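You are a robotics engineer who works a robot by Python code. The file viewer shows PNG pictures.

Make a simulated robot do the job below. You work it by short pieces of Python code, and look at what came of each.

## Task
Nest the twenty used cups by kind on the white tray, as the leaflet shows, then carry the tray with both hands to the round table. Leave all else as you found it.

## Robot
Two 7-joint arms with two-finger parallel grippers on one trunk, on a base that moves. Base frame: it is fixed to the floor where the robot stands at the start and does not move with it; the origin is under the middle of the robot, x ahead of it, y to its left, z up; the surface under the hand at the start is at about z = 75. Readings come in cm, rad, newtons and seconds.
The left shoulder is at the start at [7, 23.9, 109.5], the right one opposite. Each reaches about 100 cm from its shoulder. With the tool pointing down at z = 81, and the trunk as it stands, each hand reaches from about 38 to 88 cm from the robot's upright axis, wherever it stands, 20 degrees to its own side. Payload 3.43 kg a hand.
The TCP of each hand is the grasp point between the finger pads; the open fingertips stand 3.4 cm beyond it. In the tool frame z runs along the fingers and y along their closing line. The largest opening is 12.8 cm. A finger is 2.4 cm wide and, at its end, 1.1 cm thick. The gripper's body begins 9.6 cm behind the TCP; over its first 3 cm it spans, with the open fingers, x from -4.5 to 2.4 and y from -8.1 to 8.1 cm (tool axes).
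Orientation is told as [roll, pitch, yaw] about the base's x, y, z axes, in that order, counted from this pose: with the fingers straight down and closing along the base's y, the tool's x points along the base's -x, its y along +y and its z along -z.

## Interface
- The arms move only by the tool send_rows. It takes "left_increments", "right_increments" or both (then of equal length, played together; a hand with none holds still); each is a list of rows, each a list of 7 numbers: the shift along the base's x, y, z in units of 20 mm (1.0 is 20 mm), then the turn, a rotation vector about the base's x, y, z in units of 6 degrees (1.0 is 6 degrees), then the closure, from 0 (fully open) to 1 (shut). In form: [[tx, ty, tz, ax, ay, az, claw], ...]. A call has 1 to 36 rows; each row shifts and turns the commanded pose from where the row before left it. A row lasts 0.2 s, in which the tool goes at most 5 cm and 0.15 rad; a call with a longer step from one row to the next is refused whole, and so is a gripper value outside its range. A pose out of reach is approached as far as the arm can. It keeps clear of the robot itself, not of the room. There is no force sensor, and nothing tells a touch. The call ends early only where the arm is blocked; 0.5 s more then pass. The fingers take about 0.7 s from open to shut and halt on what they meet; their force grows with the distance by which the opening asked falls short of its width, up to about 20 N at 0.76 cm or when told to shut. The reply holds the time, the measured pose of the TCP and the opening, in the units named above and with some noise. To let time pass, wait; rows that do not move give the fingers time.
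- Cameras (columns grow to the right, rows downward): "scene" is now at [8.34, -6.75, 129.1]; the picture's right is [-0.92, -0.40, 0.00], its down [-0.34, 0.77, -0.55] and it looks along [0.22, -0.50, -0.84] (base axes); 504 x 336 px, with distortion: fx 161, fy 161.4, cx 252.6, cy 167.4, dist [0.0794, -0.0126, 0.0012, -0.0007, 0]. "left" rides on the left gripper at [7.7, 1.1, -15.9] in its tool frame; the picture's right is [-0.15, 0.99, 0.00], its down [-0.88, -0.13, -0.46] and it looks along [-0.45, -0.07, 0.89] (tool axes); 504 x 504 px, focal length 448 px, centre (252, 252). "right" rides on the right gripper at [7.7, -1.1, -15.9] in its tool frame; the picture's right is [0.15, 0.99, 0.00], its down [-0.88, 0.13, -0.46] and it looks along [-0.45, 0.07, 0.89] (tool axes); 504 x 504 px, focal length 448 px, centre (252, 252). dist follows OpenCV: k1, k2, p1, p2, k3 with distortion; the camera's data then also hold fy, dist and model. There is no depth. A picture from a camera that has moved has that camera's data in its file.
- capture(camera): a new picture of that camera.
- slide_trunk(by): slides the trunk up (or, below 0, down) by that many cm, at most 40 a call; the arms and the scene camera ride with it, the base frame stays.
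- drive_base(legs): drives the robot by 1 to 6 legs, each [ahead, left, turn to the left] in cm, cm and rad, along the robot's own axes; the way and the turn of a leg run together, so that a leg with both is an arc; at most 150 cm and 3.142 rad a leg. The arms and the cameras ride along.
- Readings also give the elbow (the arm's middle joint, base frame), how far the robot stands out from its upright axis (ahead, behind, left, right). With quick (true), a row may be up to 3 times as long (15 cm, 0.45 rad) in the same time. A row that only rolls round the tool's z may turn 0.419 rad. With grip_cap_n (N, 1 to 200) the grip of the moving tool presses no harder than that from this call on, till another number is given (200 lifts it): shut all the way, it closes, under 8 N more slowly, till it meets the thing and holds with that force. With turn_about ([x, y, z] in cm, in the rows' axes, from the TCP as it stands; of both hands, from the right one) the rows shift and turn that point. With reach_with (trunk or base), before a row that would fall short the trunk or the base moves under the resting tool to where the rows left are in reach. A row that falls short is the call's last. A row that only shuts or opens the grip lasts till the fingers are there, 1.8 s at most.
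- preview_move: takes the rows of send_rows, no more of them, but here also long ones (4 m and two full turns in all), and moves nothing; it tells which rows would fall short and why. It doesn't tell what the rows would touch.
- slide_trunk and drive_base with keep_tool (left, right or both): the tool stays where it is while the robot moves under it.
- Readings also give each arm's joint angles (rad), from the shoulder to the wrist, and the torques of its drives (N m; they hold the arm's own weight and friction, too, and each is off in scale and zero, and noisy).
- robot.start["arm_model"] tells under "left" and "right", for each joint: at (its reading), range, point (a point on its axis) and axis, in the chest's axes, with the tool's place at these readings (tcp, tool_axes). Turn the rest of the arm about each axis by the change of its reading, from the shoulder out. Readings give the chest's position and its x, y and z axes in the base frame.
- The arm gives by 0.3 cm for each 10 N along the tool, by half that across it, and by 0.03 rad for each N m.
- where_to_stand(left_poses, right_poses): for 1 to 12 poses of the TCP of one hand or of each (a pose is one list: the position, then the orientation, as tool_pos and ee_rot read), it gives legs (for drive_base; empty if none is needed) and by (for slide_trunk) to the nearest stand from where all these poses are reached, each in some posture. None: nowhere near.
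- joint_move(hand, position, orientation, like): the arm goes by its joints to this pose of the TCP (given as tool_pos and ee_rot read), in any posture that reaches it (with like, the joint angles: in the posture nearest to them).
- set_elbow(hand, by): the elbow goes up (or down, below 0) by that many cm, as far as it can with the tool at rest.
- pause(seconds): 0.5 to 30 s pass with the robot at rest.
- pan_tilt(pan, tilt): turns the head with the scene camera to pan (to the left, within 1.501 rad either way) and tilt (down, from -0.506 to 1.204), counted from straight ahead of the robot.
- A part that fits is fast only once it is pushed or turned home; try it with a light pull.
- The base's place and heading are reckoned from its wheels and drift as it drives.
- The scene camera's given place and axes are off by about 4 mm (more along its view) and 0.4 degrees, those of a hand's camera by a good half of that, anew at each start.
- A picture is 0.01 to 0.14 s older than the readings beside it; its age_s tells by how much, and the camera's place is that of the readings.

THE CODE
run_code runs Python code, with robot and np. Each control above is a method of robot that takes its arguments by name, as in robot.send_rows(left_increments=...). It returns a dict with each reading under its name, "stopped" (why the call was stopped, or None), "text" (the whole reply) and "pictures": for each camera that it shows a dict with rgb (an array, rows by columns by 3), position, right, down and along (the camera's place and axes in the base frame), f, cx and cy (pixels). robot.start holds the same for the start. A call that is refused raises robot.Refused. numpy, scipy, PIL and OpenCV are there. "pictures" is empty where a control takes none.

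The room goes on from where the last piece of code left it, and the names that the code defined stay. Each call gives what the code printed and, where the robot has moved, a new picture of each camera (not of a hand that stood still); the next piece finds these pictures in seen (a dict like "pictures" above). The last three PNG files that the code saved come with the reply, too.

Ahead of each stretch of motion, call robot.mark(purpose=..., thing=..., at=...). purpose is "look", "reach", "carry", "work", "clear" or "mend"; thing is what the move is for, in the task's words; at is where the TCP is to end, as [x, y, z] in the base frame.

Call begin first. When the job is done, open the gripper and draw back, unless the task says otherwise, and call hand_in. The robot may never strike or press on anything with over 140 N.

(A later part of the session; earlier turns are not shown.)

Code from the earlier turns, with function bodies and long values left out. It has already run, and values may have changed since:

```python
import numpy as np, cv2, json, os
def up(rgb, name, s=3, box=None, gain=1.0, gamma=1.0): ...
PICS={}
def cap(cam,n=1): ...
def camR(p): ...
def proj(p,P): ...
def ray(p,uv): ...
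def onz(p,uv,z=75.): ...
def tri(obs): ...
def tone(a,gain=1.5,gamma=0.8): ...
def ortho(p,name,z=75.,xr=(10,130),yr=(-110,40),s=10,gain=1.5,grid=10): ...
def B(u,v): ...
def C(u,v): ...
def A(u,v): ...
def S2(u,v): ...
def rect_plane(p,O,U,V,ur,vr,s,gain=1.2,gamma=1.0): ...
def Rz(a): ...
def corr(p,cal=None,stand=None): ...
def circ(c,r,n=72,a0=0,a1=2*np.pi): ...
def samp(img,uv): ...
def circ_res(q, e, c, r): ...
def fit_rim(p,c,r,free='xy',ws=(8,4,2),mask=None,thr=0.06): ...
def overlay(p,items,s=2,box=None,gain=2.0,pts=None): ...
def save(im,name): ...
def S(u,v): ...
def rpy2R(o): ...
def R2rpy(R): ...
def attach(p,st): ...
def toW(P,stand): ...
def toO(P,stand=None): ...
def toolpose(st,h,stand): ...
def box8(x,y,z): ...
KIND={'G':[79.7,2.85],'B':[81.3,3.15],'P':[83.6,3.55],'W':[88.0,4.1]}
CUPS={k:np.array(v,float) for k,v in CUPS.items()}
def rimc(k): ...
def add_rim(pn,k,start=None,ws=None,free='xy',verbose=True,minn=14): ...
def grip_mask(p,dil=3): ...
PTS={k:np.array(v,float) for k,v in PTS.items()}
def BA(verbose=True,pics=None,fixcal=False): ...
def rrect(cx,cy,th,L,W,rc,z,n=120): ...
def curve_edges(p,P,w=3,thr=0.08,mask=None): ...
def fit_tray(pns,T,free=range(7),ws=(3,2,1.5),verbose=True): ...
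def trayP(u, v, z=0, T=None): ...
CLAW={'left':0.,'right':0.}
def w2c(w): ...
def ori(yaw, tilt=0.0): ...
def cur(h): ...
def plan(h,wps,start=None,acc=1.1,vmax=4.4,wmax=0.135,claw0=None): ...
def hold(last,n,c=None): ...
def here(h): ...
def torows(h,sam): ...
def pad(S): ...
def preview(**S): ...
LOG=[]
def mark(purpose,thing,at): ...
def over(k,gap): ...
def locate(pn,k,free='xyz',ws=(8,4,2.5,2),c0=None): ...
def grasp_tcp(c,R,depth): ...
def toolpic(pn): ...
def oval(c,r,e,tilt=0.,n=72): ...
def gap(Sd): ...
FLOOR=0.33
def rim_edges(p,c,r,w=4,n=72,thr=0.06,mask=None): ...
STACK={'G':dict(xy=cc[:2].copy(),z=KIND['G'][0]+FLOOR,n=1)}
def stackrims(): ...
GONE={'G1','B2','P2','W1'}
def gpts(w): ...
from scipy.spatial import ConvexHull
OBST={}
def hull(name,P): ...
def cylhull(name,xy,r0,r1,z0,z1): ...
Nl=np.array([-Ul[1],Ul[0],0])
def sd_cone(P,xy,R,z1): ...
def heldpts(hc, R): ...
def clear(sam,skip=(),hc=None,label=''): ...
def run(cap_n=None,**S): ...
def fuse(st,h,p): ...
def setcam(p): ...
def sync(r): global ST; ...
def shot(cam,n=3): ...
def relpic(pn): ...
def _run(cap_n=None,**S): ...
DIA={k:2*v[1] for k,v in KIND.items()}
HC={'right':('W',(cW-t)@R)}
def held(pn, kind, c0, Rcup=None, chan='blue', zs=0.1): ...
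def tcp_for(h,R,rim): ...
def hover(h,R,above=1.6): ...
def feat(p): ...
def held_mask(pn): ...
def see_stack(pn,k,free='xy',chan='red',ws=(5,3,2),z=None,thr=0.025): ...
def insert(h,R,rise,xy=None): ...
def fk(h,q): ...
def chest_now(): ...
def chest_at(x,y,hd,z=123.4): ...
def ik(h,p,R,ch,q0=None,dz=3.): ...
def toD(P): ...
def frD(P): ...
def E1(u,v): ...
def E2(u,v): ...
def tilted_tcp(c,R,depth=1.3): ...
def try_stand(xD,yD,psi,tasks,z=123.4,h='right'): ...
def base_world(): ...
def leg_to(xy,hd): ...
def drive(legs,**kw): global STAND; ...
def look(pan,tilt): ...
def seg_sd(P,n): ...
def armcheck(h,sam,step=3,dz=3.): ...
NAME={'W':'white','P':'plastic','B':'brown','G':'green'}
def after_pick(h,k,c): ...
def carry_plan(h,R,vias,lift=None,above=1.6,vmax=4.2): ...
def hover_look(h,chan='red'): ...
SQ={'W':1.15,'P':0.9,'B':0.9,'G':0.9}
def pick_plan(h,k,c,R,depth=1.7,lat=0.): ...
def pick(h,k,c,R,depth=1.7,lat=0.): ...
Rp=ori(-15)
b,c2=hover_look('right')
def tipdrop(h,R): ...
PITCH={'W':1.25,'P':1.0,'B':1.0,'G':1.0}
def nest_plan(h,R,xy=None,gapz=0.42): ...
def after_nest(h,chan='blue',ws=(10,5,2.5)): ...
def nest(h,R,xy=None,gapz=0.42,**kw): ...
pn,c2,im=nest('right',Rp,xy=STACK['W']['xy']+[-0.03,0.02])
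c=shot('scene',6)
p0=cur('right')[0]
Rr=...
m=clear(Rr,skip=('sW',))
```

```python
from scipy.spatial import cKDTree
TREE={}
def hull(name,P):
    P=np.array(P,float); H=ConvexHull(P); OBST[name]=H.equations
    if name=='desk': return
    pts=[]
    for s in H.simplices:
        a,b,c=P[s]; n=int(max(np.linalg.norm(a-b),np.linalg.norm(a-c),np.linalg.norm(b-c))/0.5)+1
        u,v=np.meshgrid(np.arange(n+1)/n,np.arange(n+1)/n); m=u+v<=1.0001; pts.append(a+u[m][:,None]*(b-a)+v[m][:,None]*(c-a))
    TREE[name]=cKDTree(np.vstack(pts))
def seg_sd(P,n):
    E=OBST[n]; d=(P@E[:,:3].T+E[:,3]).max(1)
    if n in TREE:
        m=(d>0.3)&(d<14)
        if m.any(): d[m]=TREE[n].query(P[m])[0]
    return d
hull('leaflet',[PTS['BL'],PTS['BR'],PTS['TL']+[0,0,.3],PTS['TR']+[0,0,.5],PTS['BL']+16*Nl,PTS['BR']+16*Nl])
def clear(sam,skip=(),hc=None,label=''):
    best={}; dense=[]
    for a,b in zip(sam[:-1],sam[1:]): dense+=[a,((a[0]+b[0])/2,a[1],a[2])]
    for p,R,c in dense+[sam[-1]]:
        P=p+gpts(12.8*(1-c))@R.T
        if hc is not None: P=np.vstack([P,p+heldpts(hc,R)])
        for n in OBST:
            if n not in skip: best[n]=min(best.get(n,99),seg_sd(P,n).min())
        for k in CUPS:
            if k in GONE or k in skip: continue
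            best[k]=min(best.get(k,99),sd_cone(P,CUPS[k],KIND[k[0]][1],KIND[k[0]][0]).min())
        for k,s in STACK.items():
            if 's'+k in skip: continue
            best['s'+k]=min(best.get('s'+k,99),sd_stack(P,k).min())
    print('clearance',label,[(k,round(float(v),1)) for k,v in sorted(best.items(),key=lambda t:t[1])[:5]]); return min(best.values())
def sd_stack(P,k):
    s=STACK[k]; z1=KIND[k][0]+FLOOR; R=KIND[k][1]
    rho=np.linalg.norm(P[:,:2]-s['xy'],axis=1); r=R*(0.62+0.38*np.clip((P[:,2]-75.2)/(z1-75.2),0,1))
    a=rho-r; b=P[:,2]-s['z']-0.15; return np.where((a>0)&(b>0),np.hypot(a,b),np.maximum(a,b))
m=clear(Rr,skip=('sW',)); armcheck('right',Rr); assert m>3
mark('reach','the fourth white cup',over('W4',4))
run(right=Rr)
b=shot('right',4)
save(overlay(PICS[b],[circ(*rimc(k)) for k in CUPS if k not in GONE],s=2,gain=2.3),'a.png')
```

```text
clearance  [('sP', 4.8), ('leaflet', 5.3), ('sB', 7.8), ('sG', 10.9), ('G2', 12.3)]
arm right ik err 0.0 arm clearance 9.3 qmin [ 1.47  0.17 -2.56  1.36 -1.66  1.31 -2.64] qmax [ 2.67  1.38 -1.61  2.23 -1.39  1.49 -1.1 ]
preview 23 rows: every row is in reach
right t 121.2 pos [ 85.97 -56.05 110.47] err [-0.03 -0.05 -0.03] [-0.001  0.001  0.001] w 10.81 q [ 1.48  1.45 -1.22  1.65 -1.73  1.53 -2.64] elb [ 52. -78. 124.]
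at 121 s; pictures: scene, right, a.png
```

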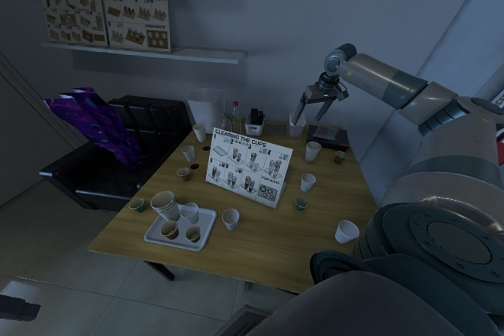

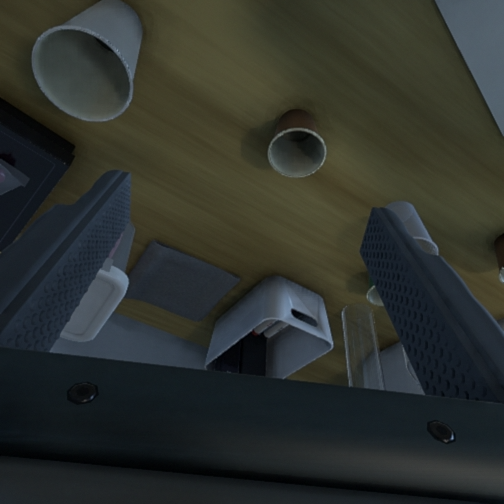

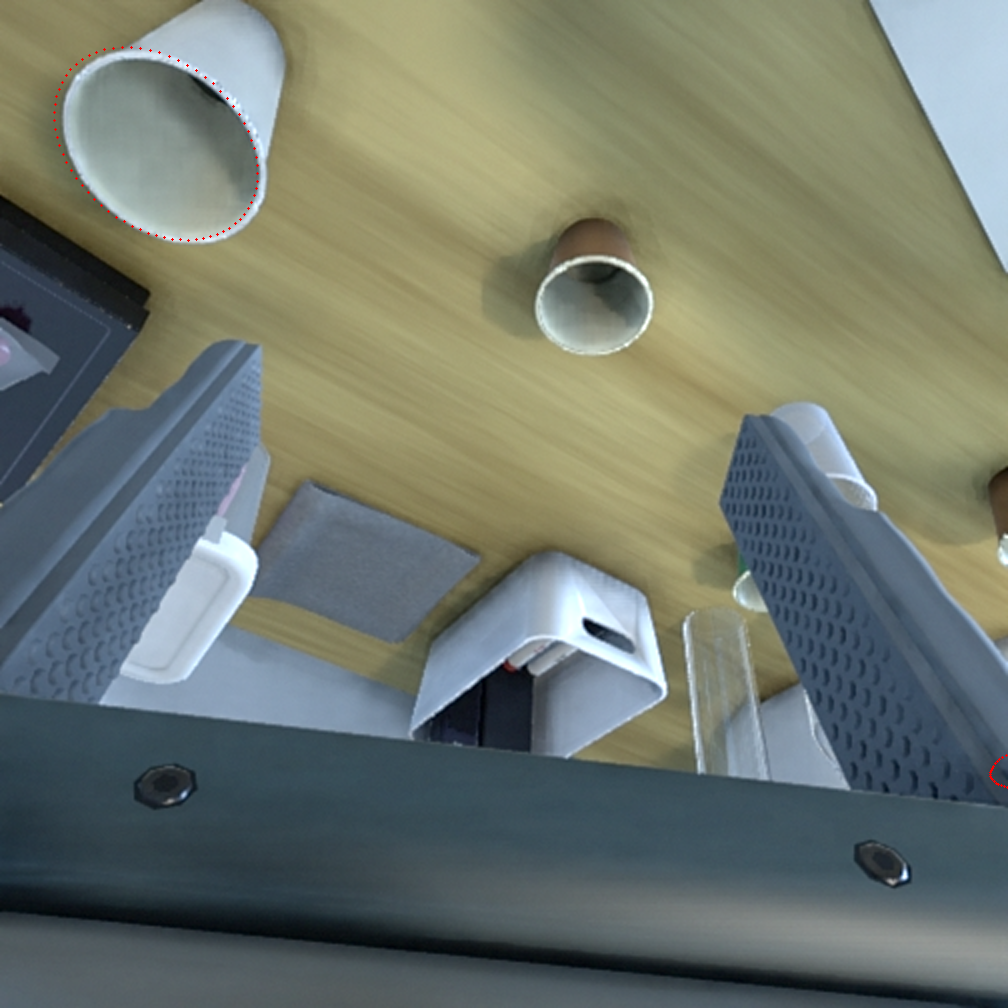

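```python
q=corr(PICS[b]); LOOK1=b
CUPS['B4']=onz(q,np.array([594,305])/2,KIND['B'][0])[:2]; CUPS['B4']=locate(b,'B4',free='xy')[:2]
CUPS['W4']=locate(b,'W4',free='xy')[:2]
# partly hidden ones: from their feet and rims
CUPS['P6']=onz(q,np.array([800,430])/2,75.2)[:2]
CUPS['G4']=onz(q,np.array([765,592])/2,KIND['G'][0])[:2]
CUPS['B5']=onz(q,np.array([1018,492])/2,75.2)[:2]
for k in('B4','P6','G4','B5','W4','W5','P3','B3'): print(k,np.round(CUPS[k],1),'D',np.round(toD(CUPS[k]),1))
for nm,uv,z in[('wedge back a',(868,0),75.2),('wedge back b',(1005,272),75.2),('holder fl',(640,590),75.2),('holder fr',(550,552),75.2),('bottle',(715,620),75.2),('cloth',(310,482),75.2),('cloth2',(480,555),75.2),('case',(148,293),75.2),('box',(265,450),75.2),('bin',(785,685),75.2)]:
    P=onz(q,np.array(uv)/2,z); print(nm,np.round(P,1),'D',np.round(toD(P),1),'behind leaflet foot',round((P-PTS['BR'])@Nl,1))
save(overlay(PICS[b],[circ(*rimc(k)) for k in ('B4','P6','G4','B5')]+[circ(np.r_[CUPS[k],75.2],KIND[k[0]][1]*0.63) for k in ('B4','P6','G4','B5')],s=6,box=(254,100,504,330),gain=2.3),'a.png')
save(overlay(PICS['s11'],[circ(*rimc(k),n=24) for k in ('B4','P6','G4','B5','W5','P3')],s=12,box=(195,90,305,175),gain=2.0),'b.png')
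```

```text
locate r33 B4 [ 99.53 -46.83  80.66] d [0.11 0.03 0.  ] 55 0.26
locate r33 W4 [ 96.94 -68.71  85.69] d [0.02 0.35 0.  ] 60 0.21
B4 [ 99.5 -46.8] D [107.3 -24.2]
P6 [106.2 -27.6] D [109.6  -3.9]
G4 [118.2 -23. ] D [120.4   3.1]
B5 [104.7  -9.8] D [104.4  13.1]
W4 [ 96.9 -68.7] D [109.5 -46.1]
W5 [121.7   5.3] D [117.7  31.5]
P3 [99.7  8.1] D [95.6 29.5]
B3 [ 94.2 -85.9] D [110.6 -63.5]
wedge back a [ 82.1 -40.9  75.2] D [ 89.  -22.1  75.2] behind leaflet foot 19.6
wedge back b [ 90.9 -24.2  75.2] D [94.  -4.  75.2] behind leaflet foot 19.5
holder fl [127.  -28.9  75.2] D [130.2  -0.7  75.2] behind leaflet foot 53.5
holder fr [125.7 -37.9  75.2] D [130.9  -9.8  75.2] behind leaflet foot 56.6
bottle [127.9 -21.   75.2] D [129.4   7.2  75.2] behind leaflet foot 50.6
cloth [126.  -57.9  75.2] D [135.5 -29.2  75.2] behind leaflet foot 66.3
cloth2 [128.5 -42.9  75.2] D [134.7 -14.1  75.2] behind leaflet foot 61.5
case [113.4 -71.2  75.2] D [126.1 -45.   75.2] behind leaflet foot 61.4
box [124.  -61.7  75.2] D [134.4 -33.4  75.2] behind leaflet foot 66.4
bin [134.1  -9.5  75.2] D [132.9  19.8  75.2] behind leaflet foot 50.6
at 121 s; pictures: a.png, b.png
```

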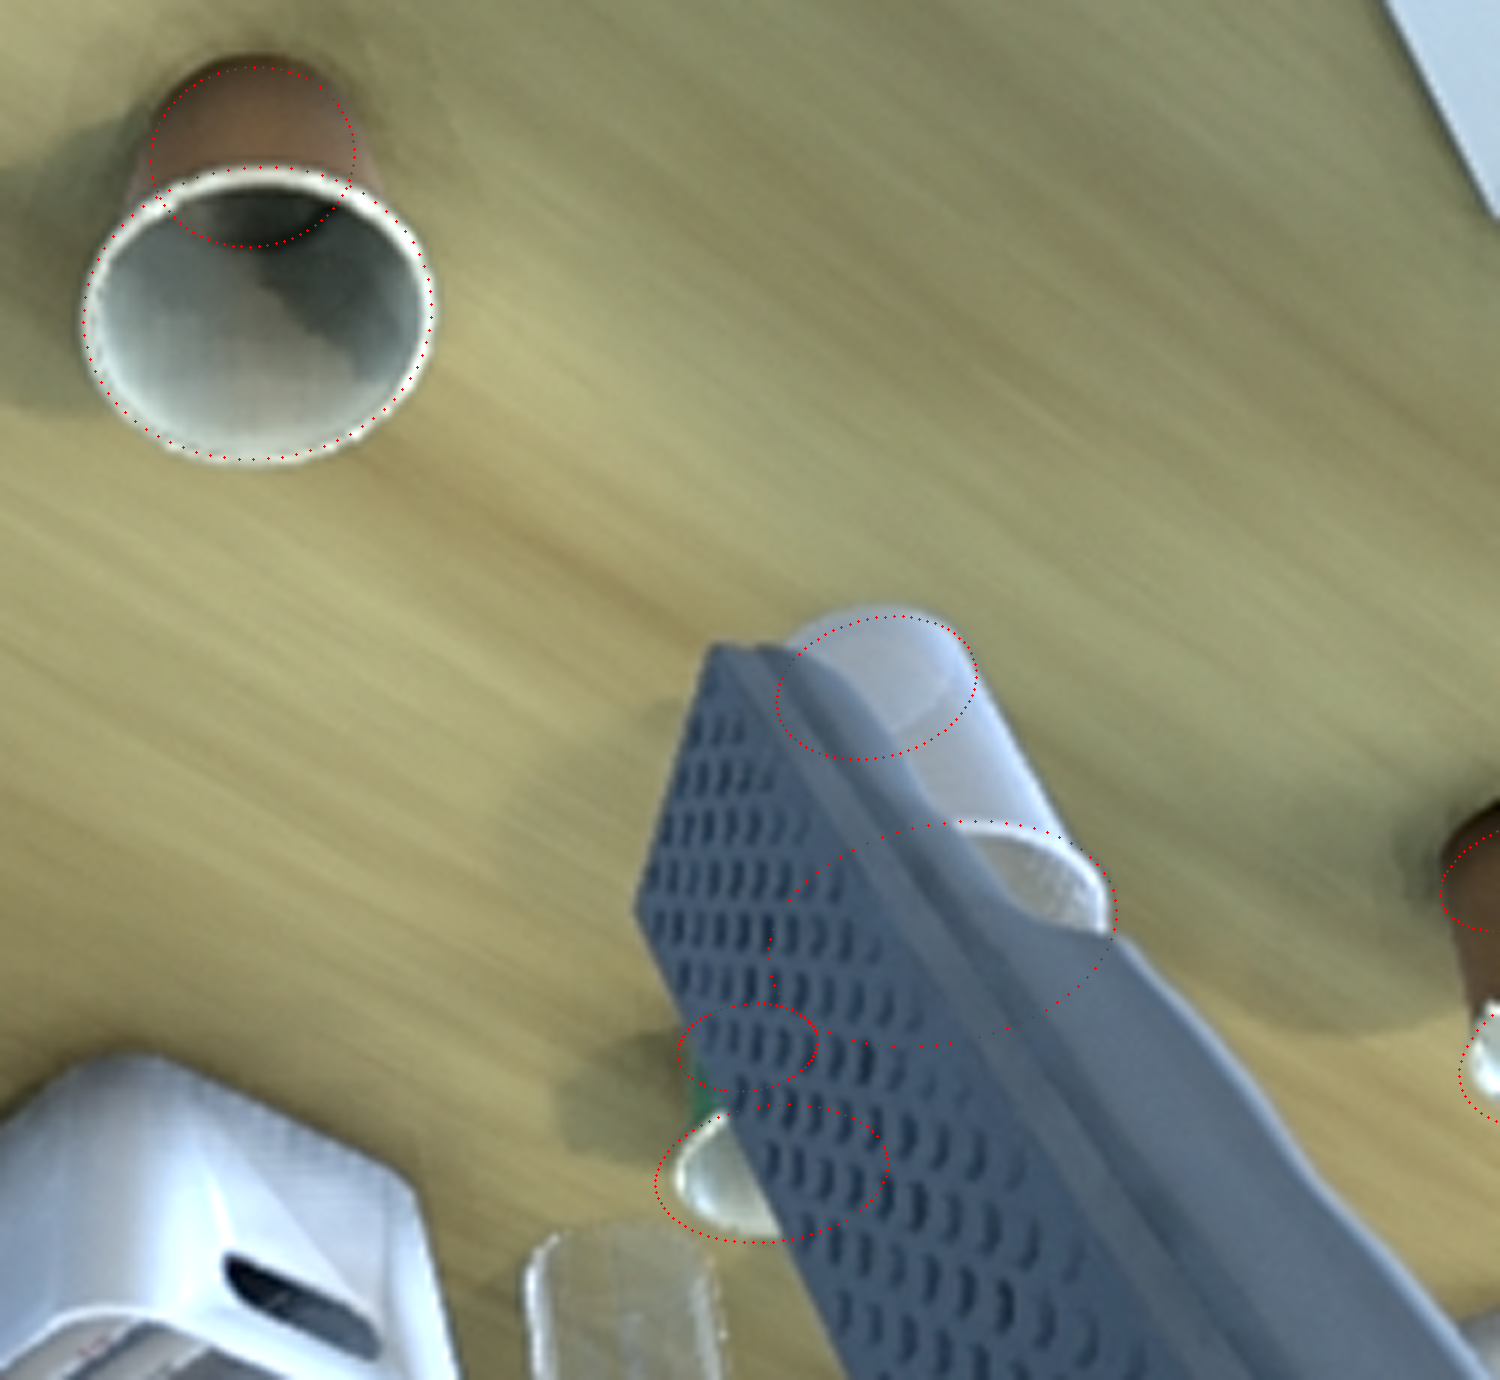

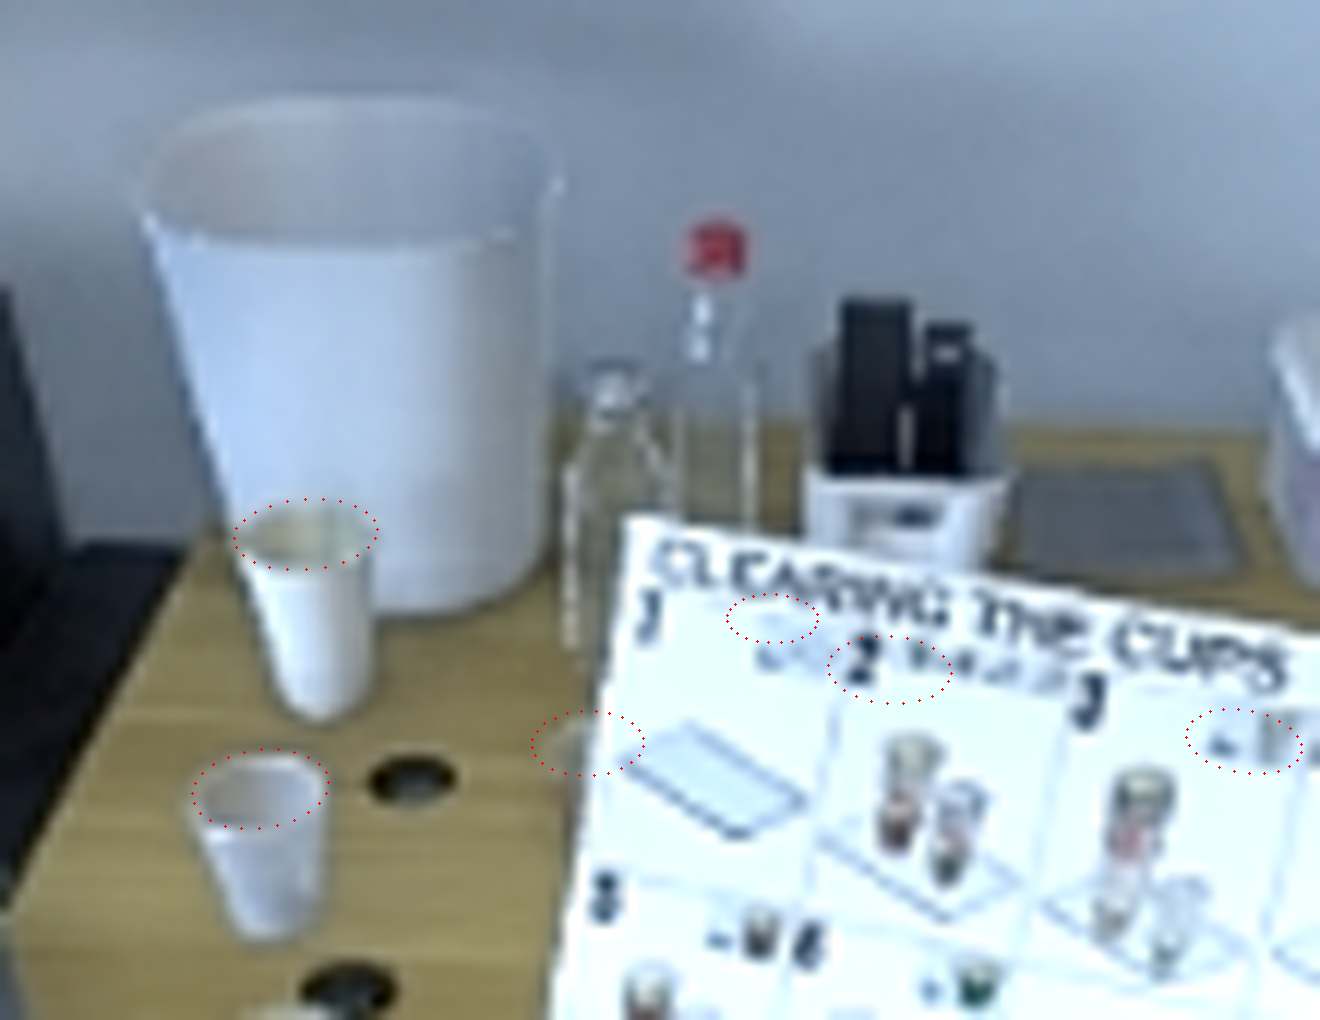

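```python
hull('leaflet',[PTS['BL'],PTS['BR'],PTS['TL']+[0,0,.3],PTS['TR']+[0,0,.5],PTS['BL']+20*Nl,PTS['BR']+20*Nl])
CUPS['G4']=CUPS['G4']+[-0.8,0.4]; CUPS['B5']=np.array([104.3,-10.4])
def dbox(name,x,y,z): hull(name,[frD(p) for p in box8(x,y,z)])
dbox('case',(125,155),(-75,-43),(75,84)); dbox('box',(132,152),(-42,-29),(75,92)); dbox('holder',(129,152),(-13,2),(75,96))
cylhull('bottle1',frD([130,7.3]),4,2.5,75,105); cylhull('bottle2',frD([127,15.5]),4.2,3,75,97); cylhull('bin',frD([143,30]),11.5,14.5,75,107)
def pre(k,R,gap=4.0,depth=1.7): return np.r_[CUPS[k],KIND[k[0]][0]]-R[:,2]*(3.4-depth)+[0,0,gap+depth]
Rg=ori(-22,13)
Rr=plan('right',[dict(p=pre('W4',Rg)+[0,0,4],r=4,R=Rg),dict(p=pre('W4',Rg),R=Rg,c=w2c(10.8))])
m=clear(Rr); armcheck('right',Rr+[(pre('W4',Rg,-1.7),Rg,0)]); assert m>2
mark('reach','the fourth white cup',Rr[-1][0])
run(right=Rr)
b=shot('right')
cW=locate(b,'W4',ws=(12,8,4,2.5,2)); CUPS['W4']=cW[:2].copy()
save(overlay(PICS[b],[circ(cW,KIND['W'][1])],s=2),'a.png')
```

```text
clearance  [('W4', 3.8), ('leaflet', 11.9), ('B3', 11.9), ('case', 14.0), ('desk', 14.3)]
arm right ik err 0.01 arm clearance 9.1 qmin [ 0.99  1.12 -2.56  0.79 -1.95  1.21 -2.64] qmax [ 2.6   1.38 -0.91  1.62 -1.54  1.3  -2.47]
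preview 11 rows: every row is in reach
right t 123.8 pos [ 96.63 -68.67  92.75] err [ 0.04 -0.1  -0.3 ] [ 0.004 -0.002  0.001] w 10.81 q [ 1.25  1.22 -1.28  0.88 -1.78  1.3  -2.52] elb [ 58. -71. 119.]
locate r34 W4 [ 96.76 -68.69  85.7 ] d [-0.19  0.03  0.01] 63 0.24
at 124 s; pictures: scene, right, a.png
```

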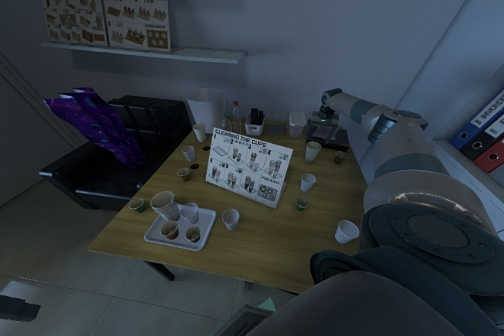

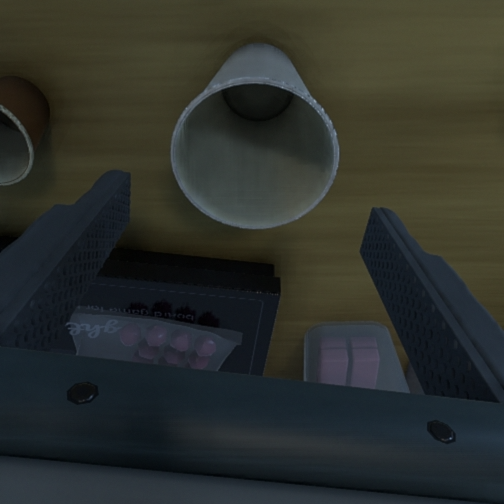

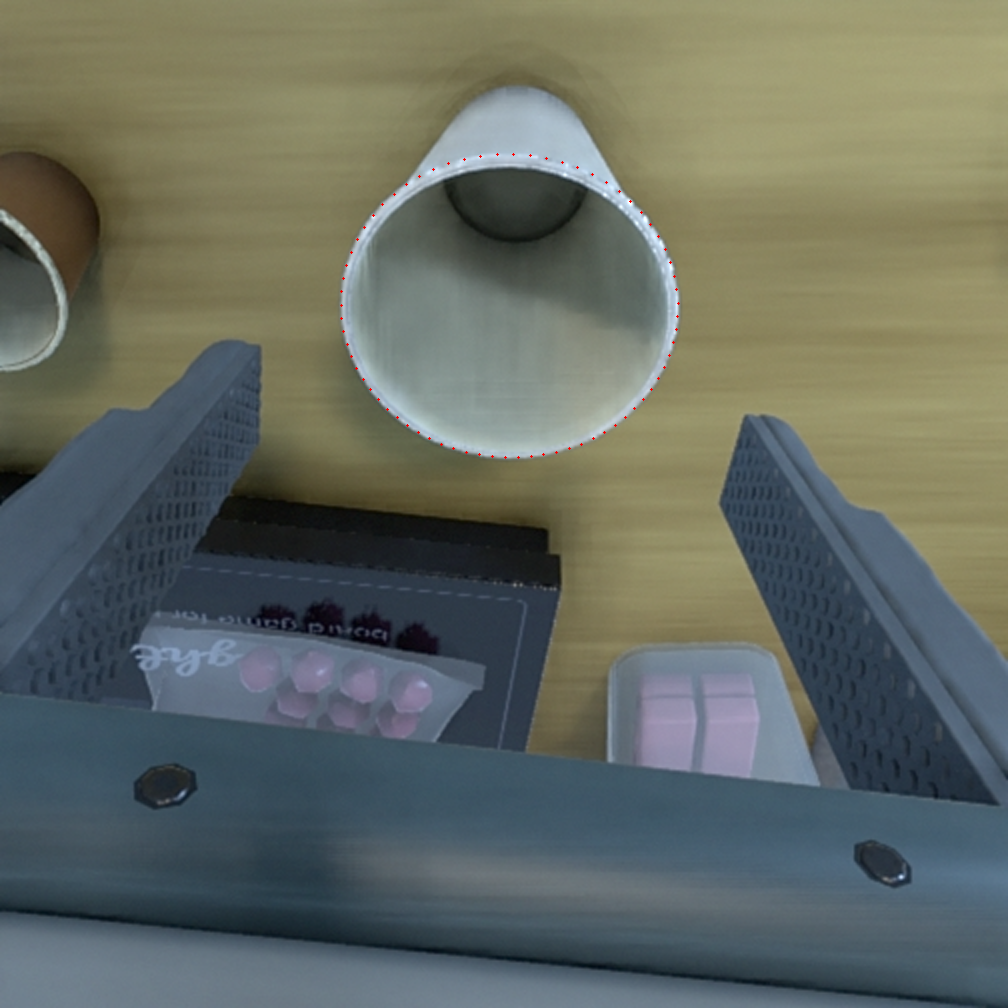

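```python
CAPN=4; SQ['W']=1.1
mark('reach','the fourth white cup',cW+[0,0,1.7])
pn=pick('right','W4',cW,Rg)
save(np.hstack([overlay(PICS[n],[],s=2,box=(60,0,440,380)) for n in('r30',pn)]),'a.png')
```

```text
clearance pick [('W4', 0.7), ('desk', 8.6), ('B3', 8.8), ('B4', 13.2), ('case', 13.4)]
preview 9 rows: every row is in reach
right t 128.1 pos [ 96.46 -68.33  87.47] err [0.05 0.21 0.11] [-0.002  0.004  0.002] w 7.53 q [ 1.16  1.18 -1.28  0.84 -1.75  1.21 -2.52] elb [ 58. -70. 117.]
held r35 W [-0.1   0.02  1.79  3.94] 49 0.29
from pre-grasp [-0.01 -0.21  1.81]
at 128 s; pictures: scene, right, a.png
```

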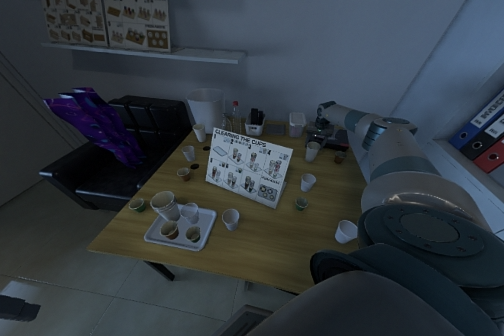

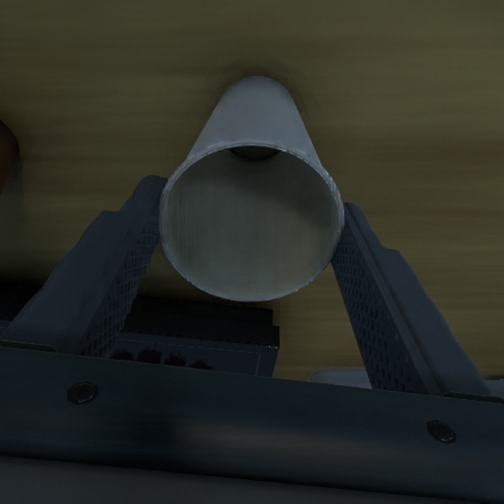

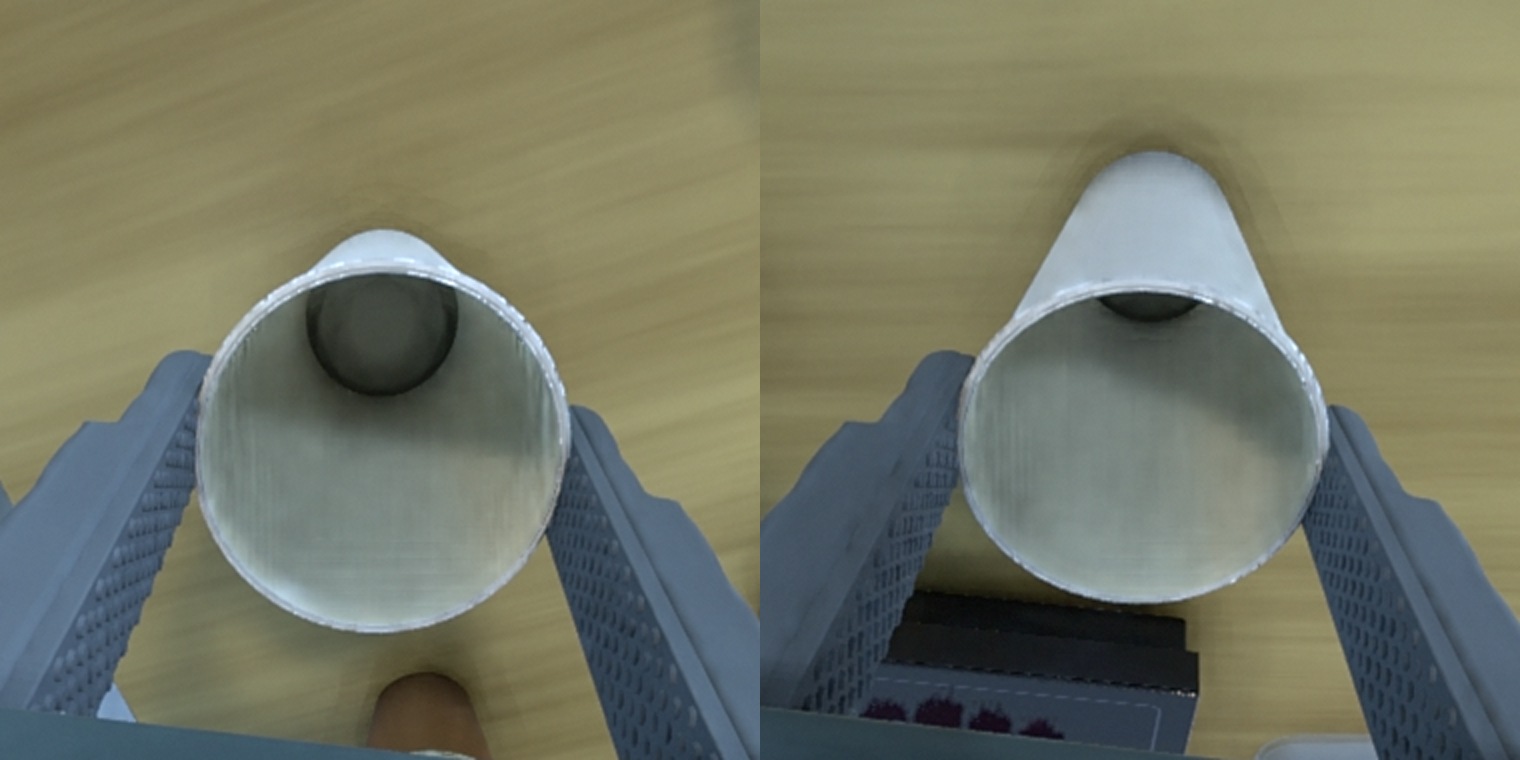

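```python
Rp=ori(0,13)
hv=hover('right',Rp); p1=cur('right')[0]
Rr=plan('right',[dict(p=p1+[0,0,9],r=6),dict(p=[68,-63,hv[2]],r=12),dict(p=[59,-40,hv[2]+0.8],r=12,R=ori(-30,13)),dict(p=hv+[0,0,0.6],r=2),dict(p=hv,R=Rp)],vmax=3.9)
m=clear(Rr[4:],hc=HC['right']); armcheck('right',Rr); assert m>1
mark('carry','the fourth white cup to the white stack',Rr[-1][0])
run(right=Rr)
b,c2=hover_look('right')
```

```text
clearance  [('sW', 1.4), ('leaflet', 3.1), ('P4', 5.6), ('sP', 7.6), ('P1', 8.1)]
arm right ik err 0.0 arm clearance 9.0 qmin [ 0.66  0.14 -2.03  0.82 -1.93  1.31 -2.55] qmax [ 2.07  1.72 -0.69  2.4  -1.63  1.64 -0.77]
preview 32 rows: every row is in reach
right t 135.7 pos [ 57.05   6.15 102.81] err [-0.11  0.02  0.01] [-0.002  0.    -0.006] w 7.43 q [ 1.61  0.15 -1.57  1.52 -1.74  1.66 -1.21] elb [ 60. -27. 126.]
stack r36 W [57.69  6.14 88.98] d [ 0.03 -0.    0.  ] 32 0.32
at 136 s; pictures: scene, right, a.png
```

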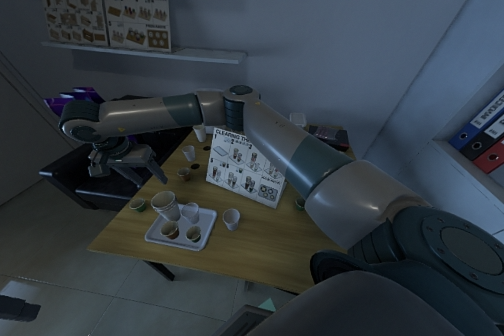

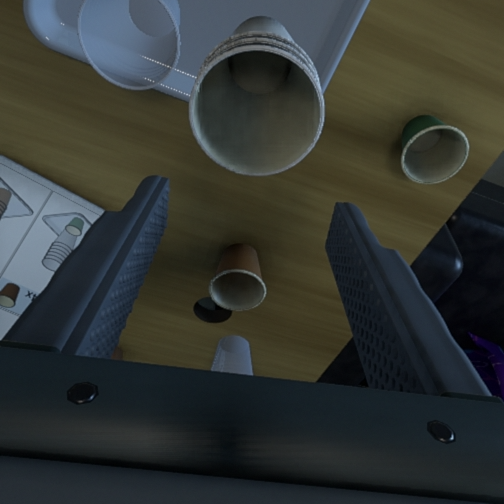

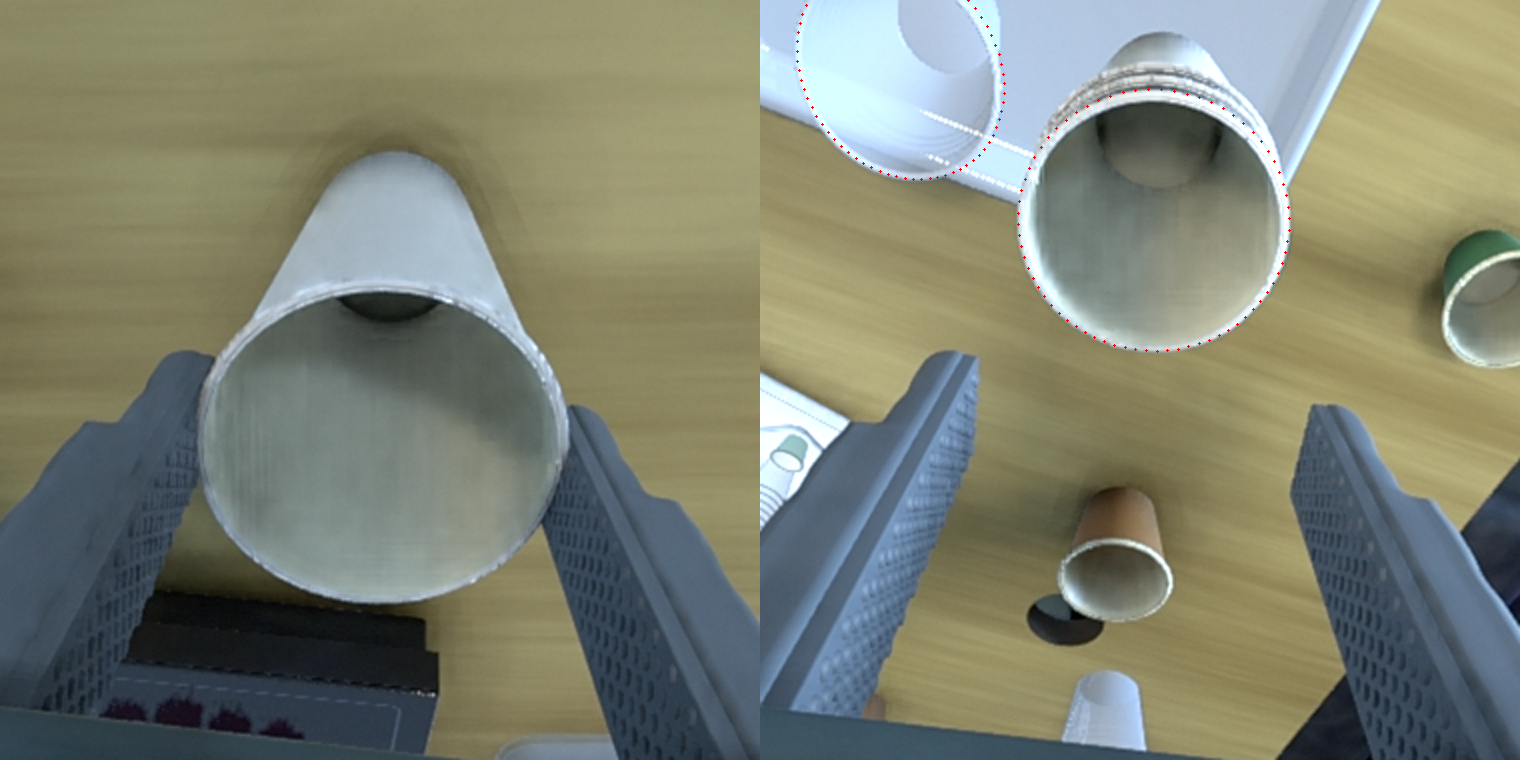

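```python
c=shot('scene',10)
save(overlay(PICS[c],[circ(*rimc(k),n=24) for k in CUPS if k not in GONE or k=='W4'],s=4,box=(60,90,440,336),gain=1.8),'a.png')
print(len(set(s[2] for s in Rr)),Rr[0][2],w2c(DIA['W']-SQ['W']))
print(np.round([np.r_[s[0],np.degrees(R2rpy(s[1]))] for s in Rr],1))
print(LOG[-2]); print(LOG[-1])
print(os.listdir('pics')[-20:])
```

```text
1 0.4191437772395761 0.4191437772395761
[[ 96.5 -68.3  88.   -0.2 -12.9 -21.9]
 [ 96.5 -68.3  89.5  -0.2 -12.9 -22. ]
 [ 96.3 -68.3  92.1  -0.2 -12.9 -22.2]
 [ 95.1 -68.1  95.1  -0.2 -12.9 -22.6]
 [ 92.6 -67.6  97.1  -0.2 -12.9 -23.1]
 [ 89.1 -66.9  98.1  -0.2 -12.9 -23.6]
 [ 85.4 -66.3  98.9  -0.1 -12.9 -24.2]
 [ 81.8 -65.6  99.7  -0.1 -12.9 -24.8]
 [ 78.2 -64.9 100.5  -0.1 -12.9 -25.4]
 [ 74.6 -63.7 101.3  -0.1 -12.9 -26. ]
 [ 71.4 -61.9 101.9  -0.1 -12.9 -26.7]
 [ 68.5 -59.5 102.5  -0.1 -13.  -27.4]
 [ 66.1 -56.6 102.9  -0.1 -13.  -28. ]
 [ 64.3 -53.3 103.1  -0.  -13.  -28.5]
 [ 62.9 -49.8 103.2  -0.  -13.  -29. ]
 [ 61.6 -46.2 103.4  -0.  -13.  -29.4]
 [ 60.6 -42.6 103.4  -0.  -13.  -29.8]
 [ 59.8 -38.9 103.5   0.  -13.  -29.7]
 [ 59.2 -35.2 103.5   0.  -13.  -28. ]
 [ 58.7 -31.4 103.5  -0.  -13.  -25.9]
 [ 58.5 -27.6 103.5  -0.  -13.  -23.4]
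 [ 58.4 -23.8 103.5   0.  -13.  -20.7]
 [ 58.2 -20.  103.5   0.  -13.  -17.7]
 [ 58.1 -16.3 103.5   0.  -13.  -14.7]
 [ 57.9 -12.5 103.5   0.  -13.  -11.7]
 [ 57.7  -8.7 103.5   0.  -13.   -8.8]
 [ 57.6  -4.9 103.4   0.  -13.   -6.1]
 [ 57.4  -1.1 103.4   0.  -13.   -3.7]
 [ 57.3   2.3 103.4   0.  -13.   -1.8]
 [ 57.2   4.7 103.4  -0.  -13.   -0.8]
 [ 57.2   6.  103.3   0.  -13.   -0.2]
 [ 57.2   6.1 102.8   0.  -13.   -0. ]]
time_s: 128.1
left_tool_pos: [23.38, 20.65, 100.19]
left_ee_rot: [-0.002, -0.002, 0.331]
left_width: 8.26
left_joint angles: [1.319, 1.155, -1.251, 2.314, 1.552, -1.698, 0.906]
left_joint torques: [17.6, 3.81, 7.38, -0.97, -0.28, -0.07, -0.01]
left_elbow: [-7.17, 36.13, 119.76]
right_tool_pos: [96.43, -68.39, 87.53]
right_ee_rot: [-0.004, -0.224, -0.382]
right_width: 7.53
right_joint angles: [1.157, 1.185, -1.285, 0.843, -1.754, 1.208, -2.517]
right_joint torques: [17.56, 9.85, 7.68, -0.96, -0.01, 0.13, 0.04]
right_elbow: [58.35, -70.09, 117.1]
right joints allow a turn about the tool's z of: [5.411, -0.349]
trunk travel left (down, up): [-71.6, 22.4]
robot x, y, heading: [3.77, -30.66, 0.566]
stands out: [63.4, 29.9, 69.3, 86.0]
chest position: [4.21, -30.55, 123.58]
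chest axes: [[0.8436, 0.5369, -0.003], [-0.5369, 0.8436, 0.0007], [0.0029, 0.001, 1.0]]
head pan, tilt: [-0.6, 0.75]
time_s: 135.7
left_tool_pos: [23.19, 20.85, 100.12]
left_ee_rot: [-0.004, -0.002, 0.331]
left_width: 8.26
left_joint angles: [1.326, 1.155, -1.26, 2.318, 1.553, -1.696, 0.909]
left_joint torques: [17.04, 4.19, 7.58, -0.77, -0.18, -0.12, -0.02]
left_elbow: [-6.96, 36.14, 119.45]
right_tool_pos: [57.02, 6.08, 102.74]
right_ee_rot: [-0.001, -0.226, -0.005]
right_width: 7.43
right_joint angles: [1.614, 0.154, -1.567, 1.52, -1.744, 1.663, -1.213]
right_joint torques: [28.02, 0.38, 10.52, -0.77, -0.1, 0.35, 0.01]
right_elbow: [60.46, -26.51, 125.58]
right joints allow a turn about the tool's z of: [4.363, -1.745]
trunk travel left (down, up): [-71.6, 22.4]
robot x, y, heading: [3.77, -30.66, 0.566]
stands out: [68.9, 29.9, 69.6, 33.2]
chest position: [4.02, -30.1, 123.52]
chest axes: [[0.8436, 0.537, -0.004], [-0.537, 0.8436, -0.0015], [0.0026, 0.0035, 1.0]]
head pan, tilt: [-0.6, 0.75]
['296_right.png', '291_right.json', '305_right.png', '268_left.png', '000_right.json', '203_left.png', '194_right.png', '043_scene.png', '313_right.png', '134_left.json', '257_scene.json', '077_left.json', '019_scene.png', '120_left.json', '267_left.json', '363_scene.json', '069_right.png', '061_left.png', '085_scene.json', '344_right.json']
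at 136 s; pictures: a.png
```

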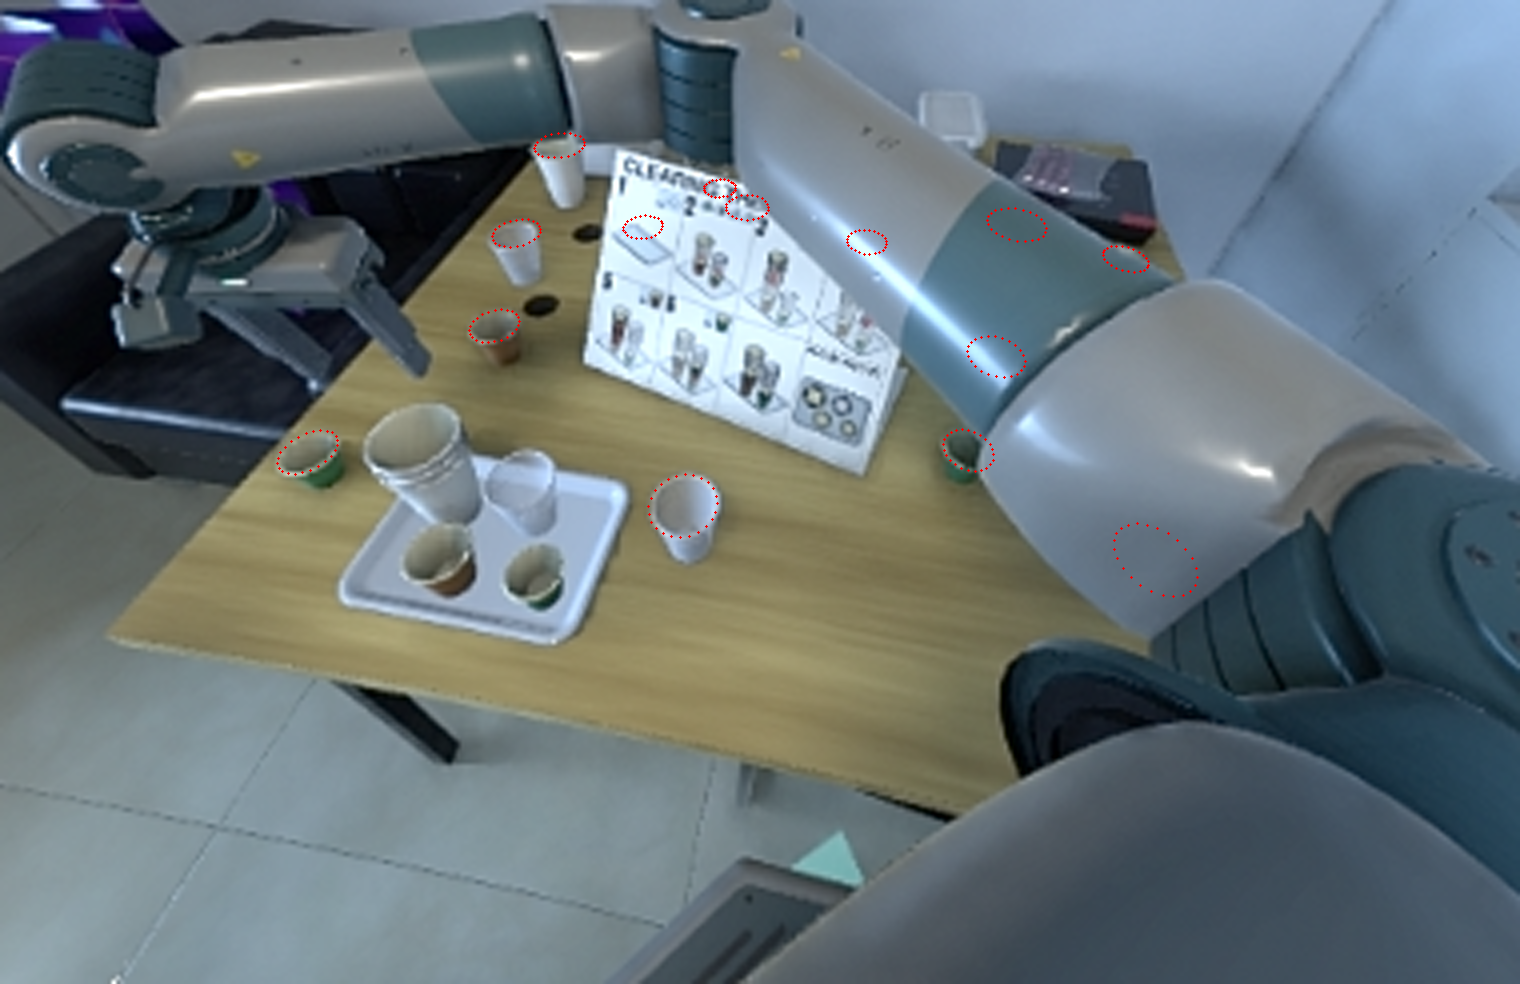

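```python
HC['right']=None; GONE.discard('W4')
Rr=plan('right',[dict(p=[56,-44,103],r=14,R=ori(-30,8)),dict(p=[78,-72,104],R=ori(-25,8),c=w2c(10.8))])
m=clear(Rr); assert m>3
mark('mend','the fourth white cup, which left the grip',Rr[-1][0])
run(right=Rr)
b,c=shot('right'),shot('scene',8)
save(overlay(PICS[b],[circ(*rimc(k)) for k in CUPS if k not in GONE],s=2),'a.png')
save(overlay(PICS[c],[circ(*rimc(k),n=24) for k in CUPS if k not in GONE],s=5,box=(120,90,420,300),gain=1.8),'b.png')
```

```text
clearance  [('leaflet', 4.4), ('sW', 10.1), ('sP', 15.7), ('P1', 16.1), ('P4', 16.9)]
preview 24 rows: every row is in reach
right t 141.7 pos [ 78.05 -72.22 104.04] err [ 0.05 -0.22  0.04] [ 0.    -0.001 -0.004] w 10.82 q [ 1.51  1.69 -1.41  1.63 -1.67  1.59 -2.2 ] elb [ 44. -84. 124.]
at 142 s; pictures: scene, right, a.png, b.png
```

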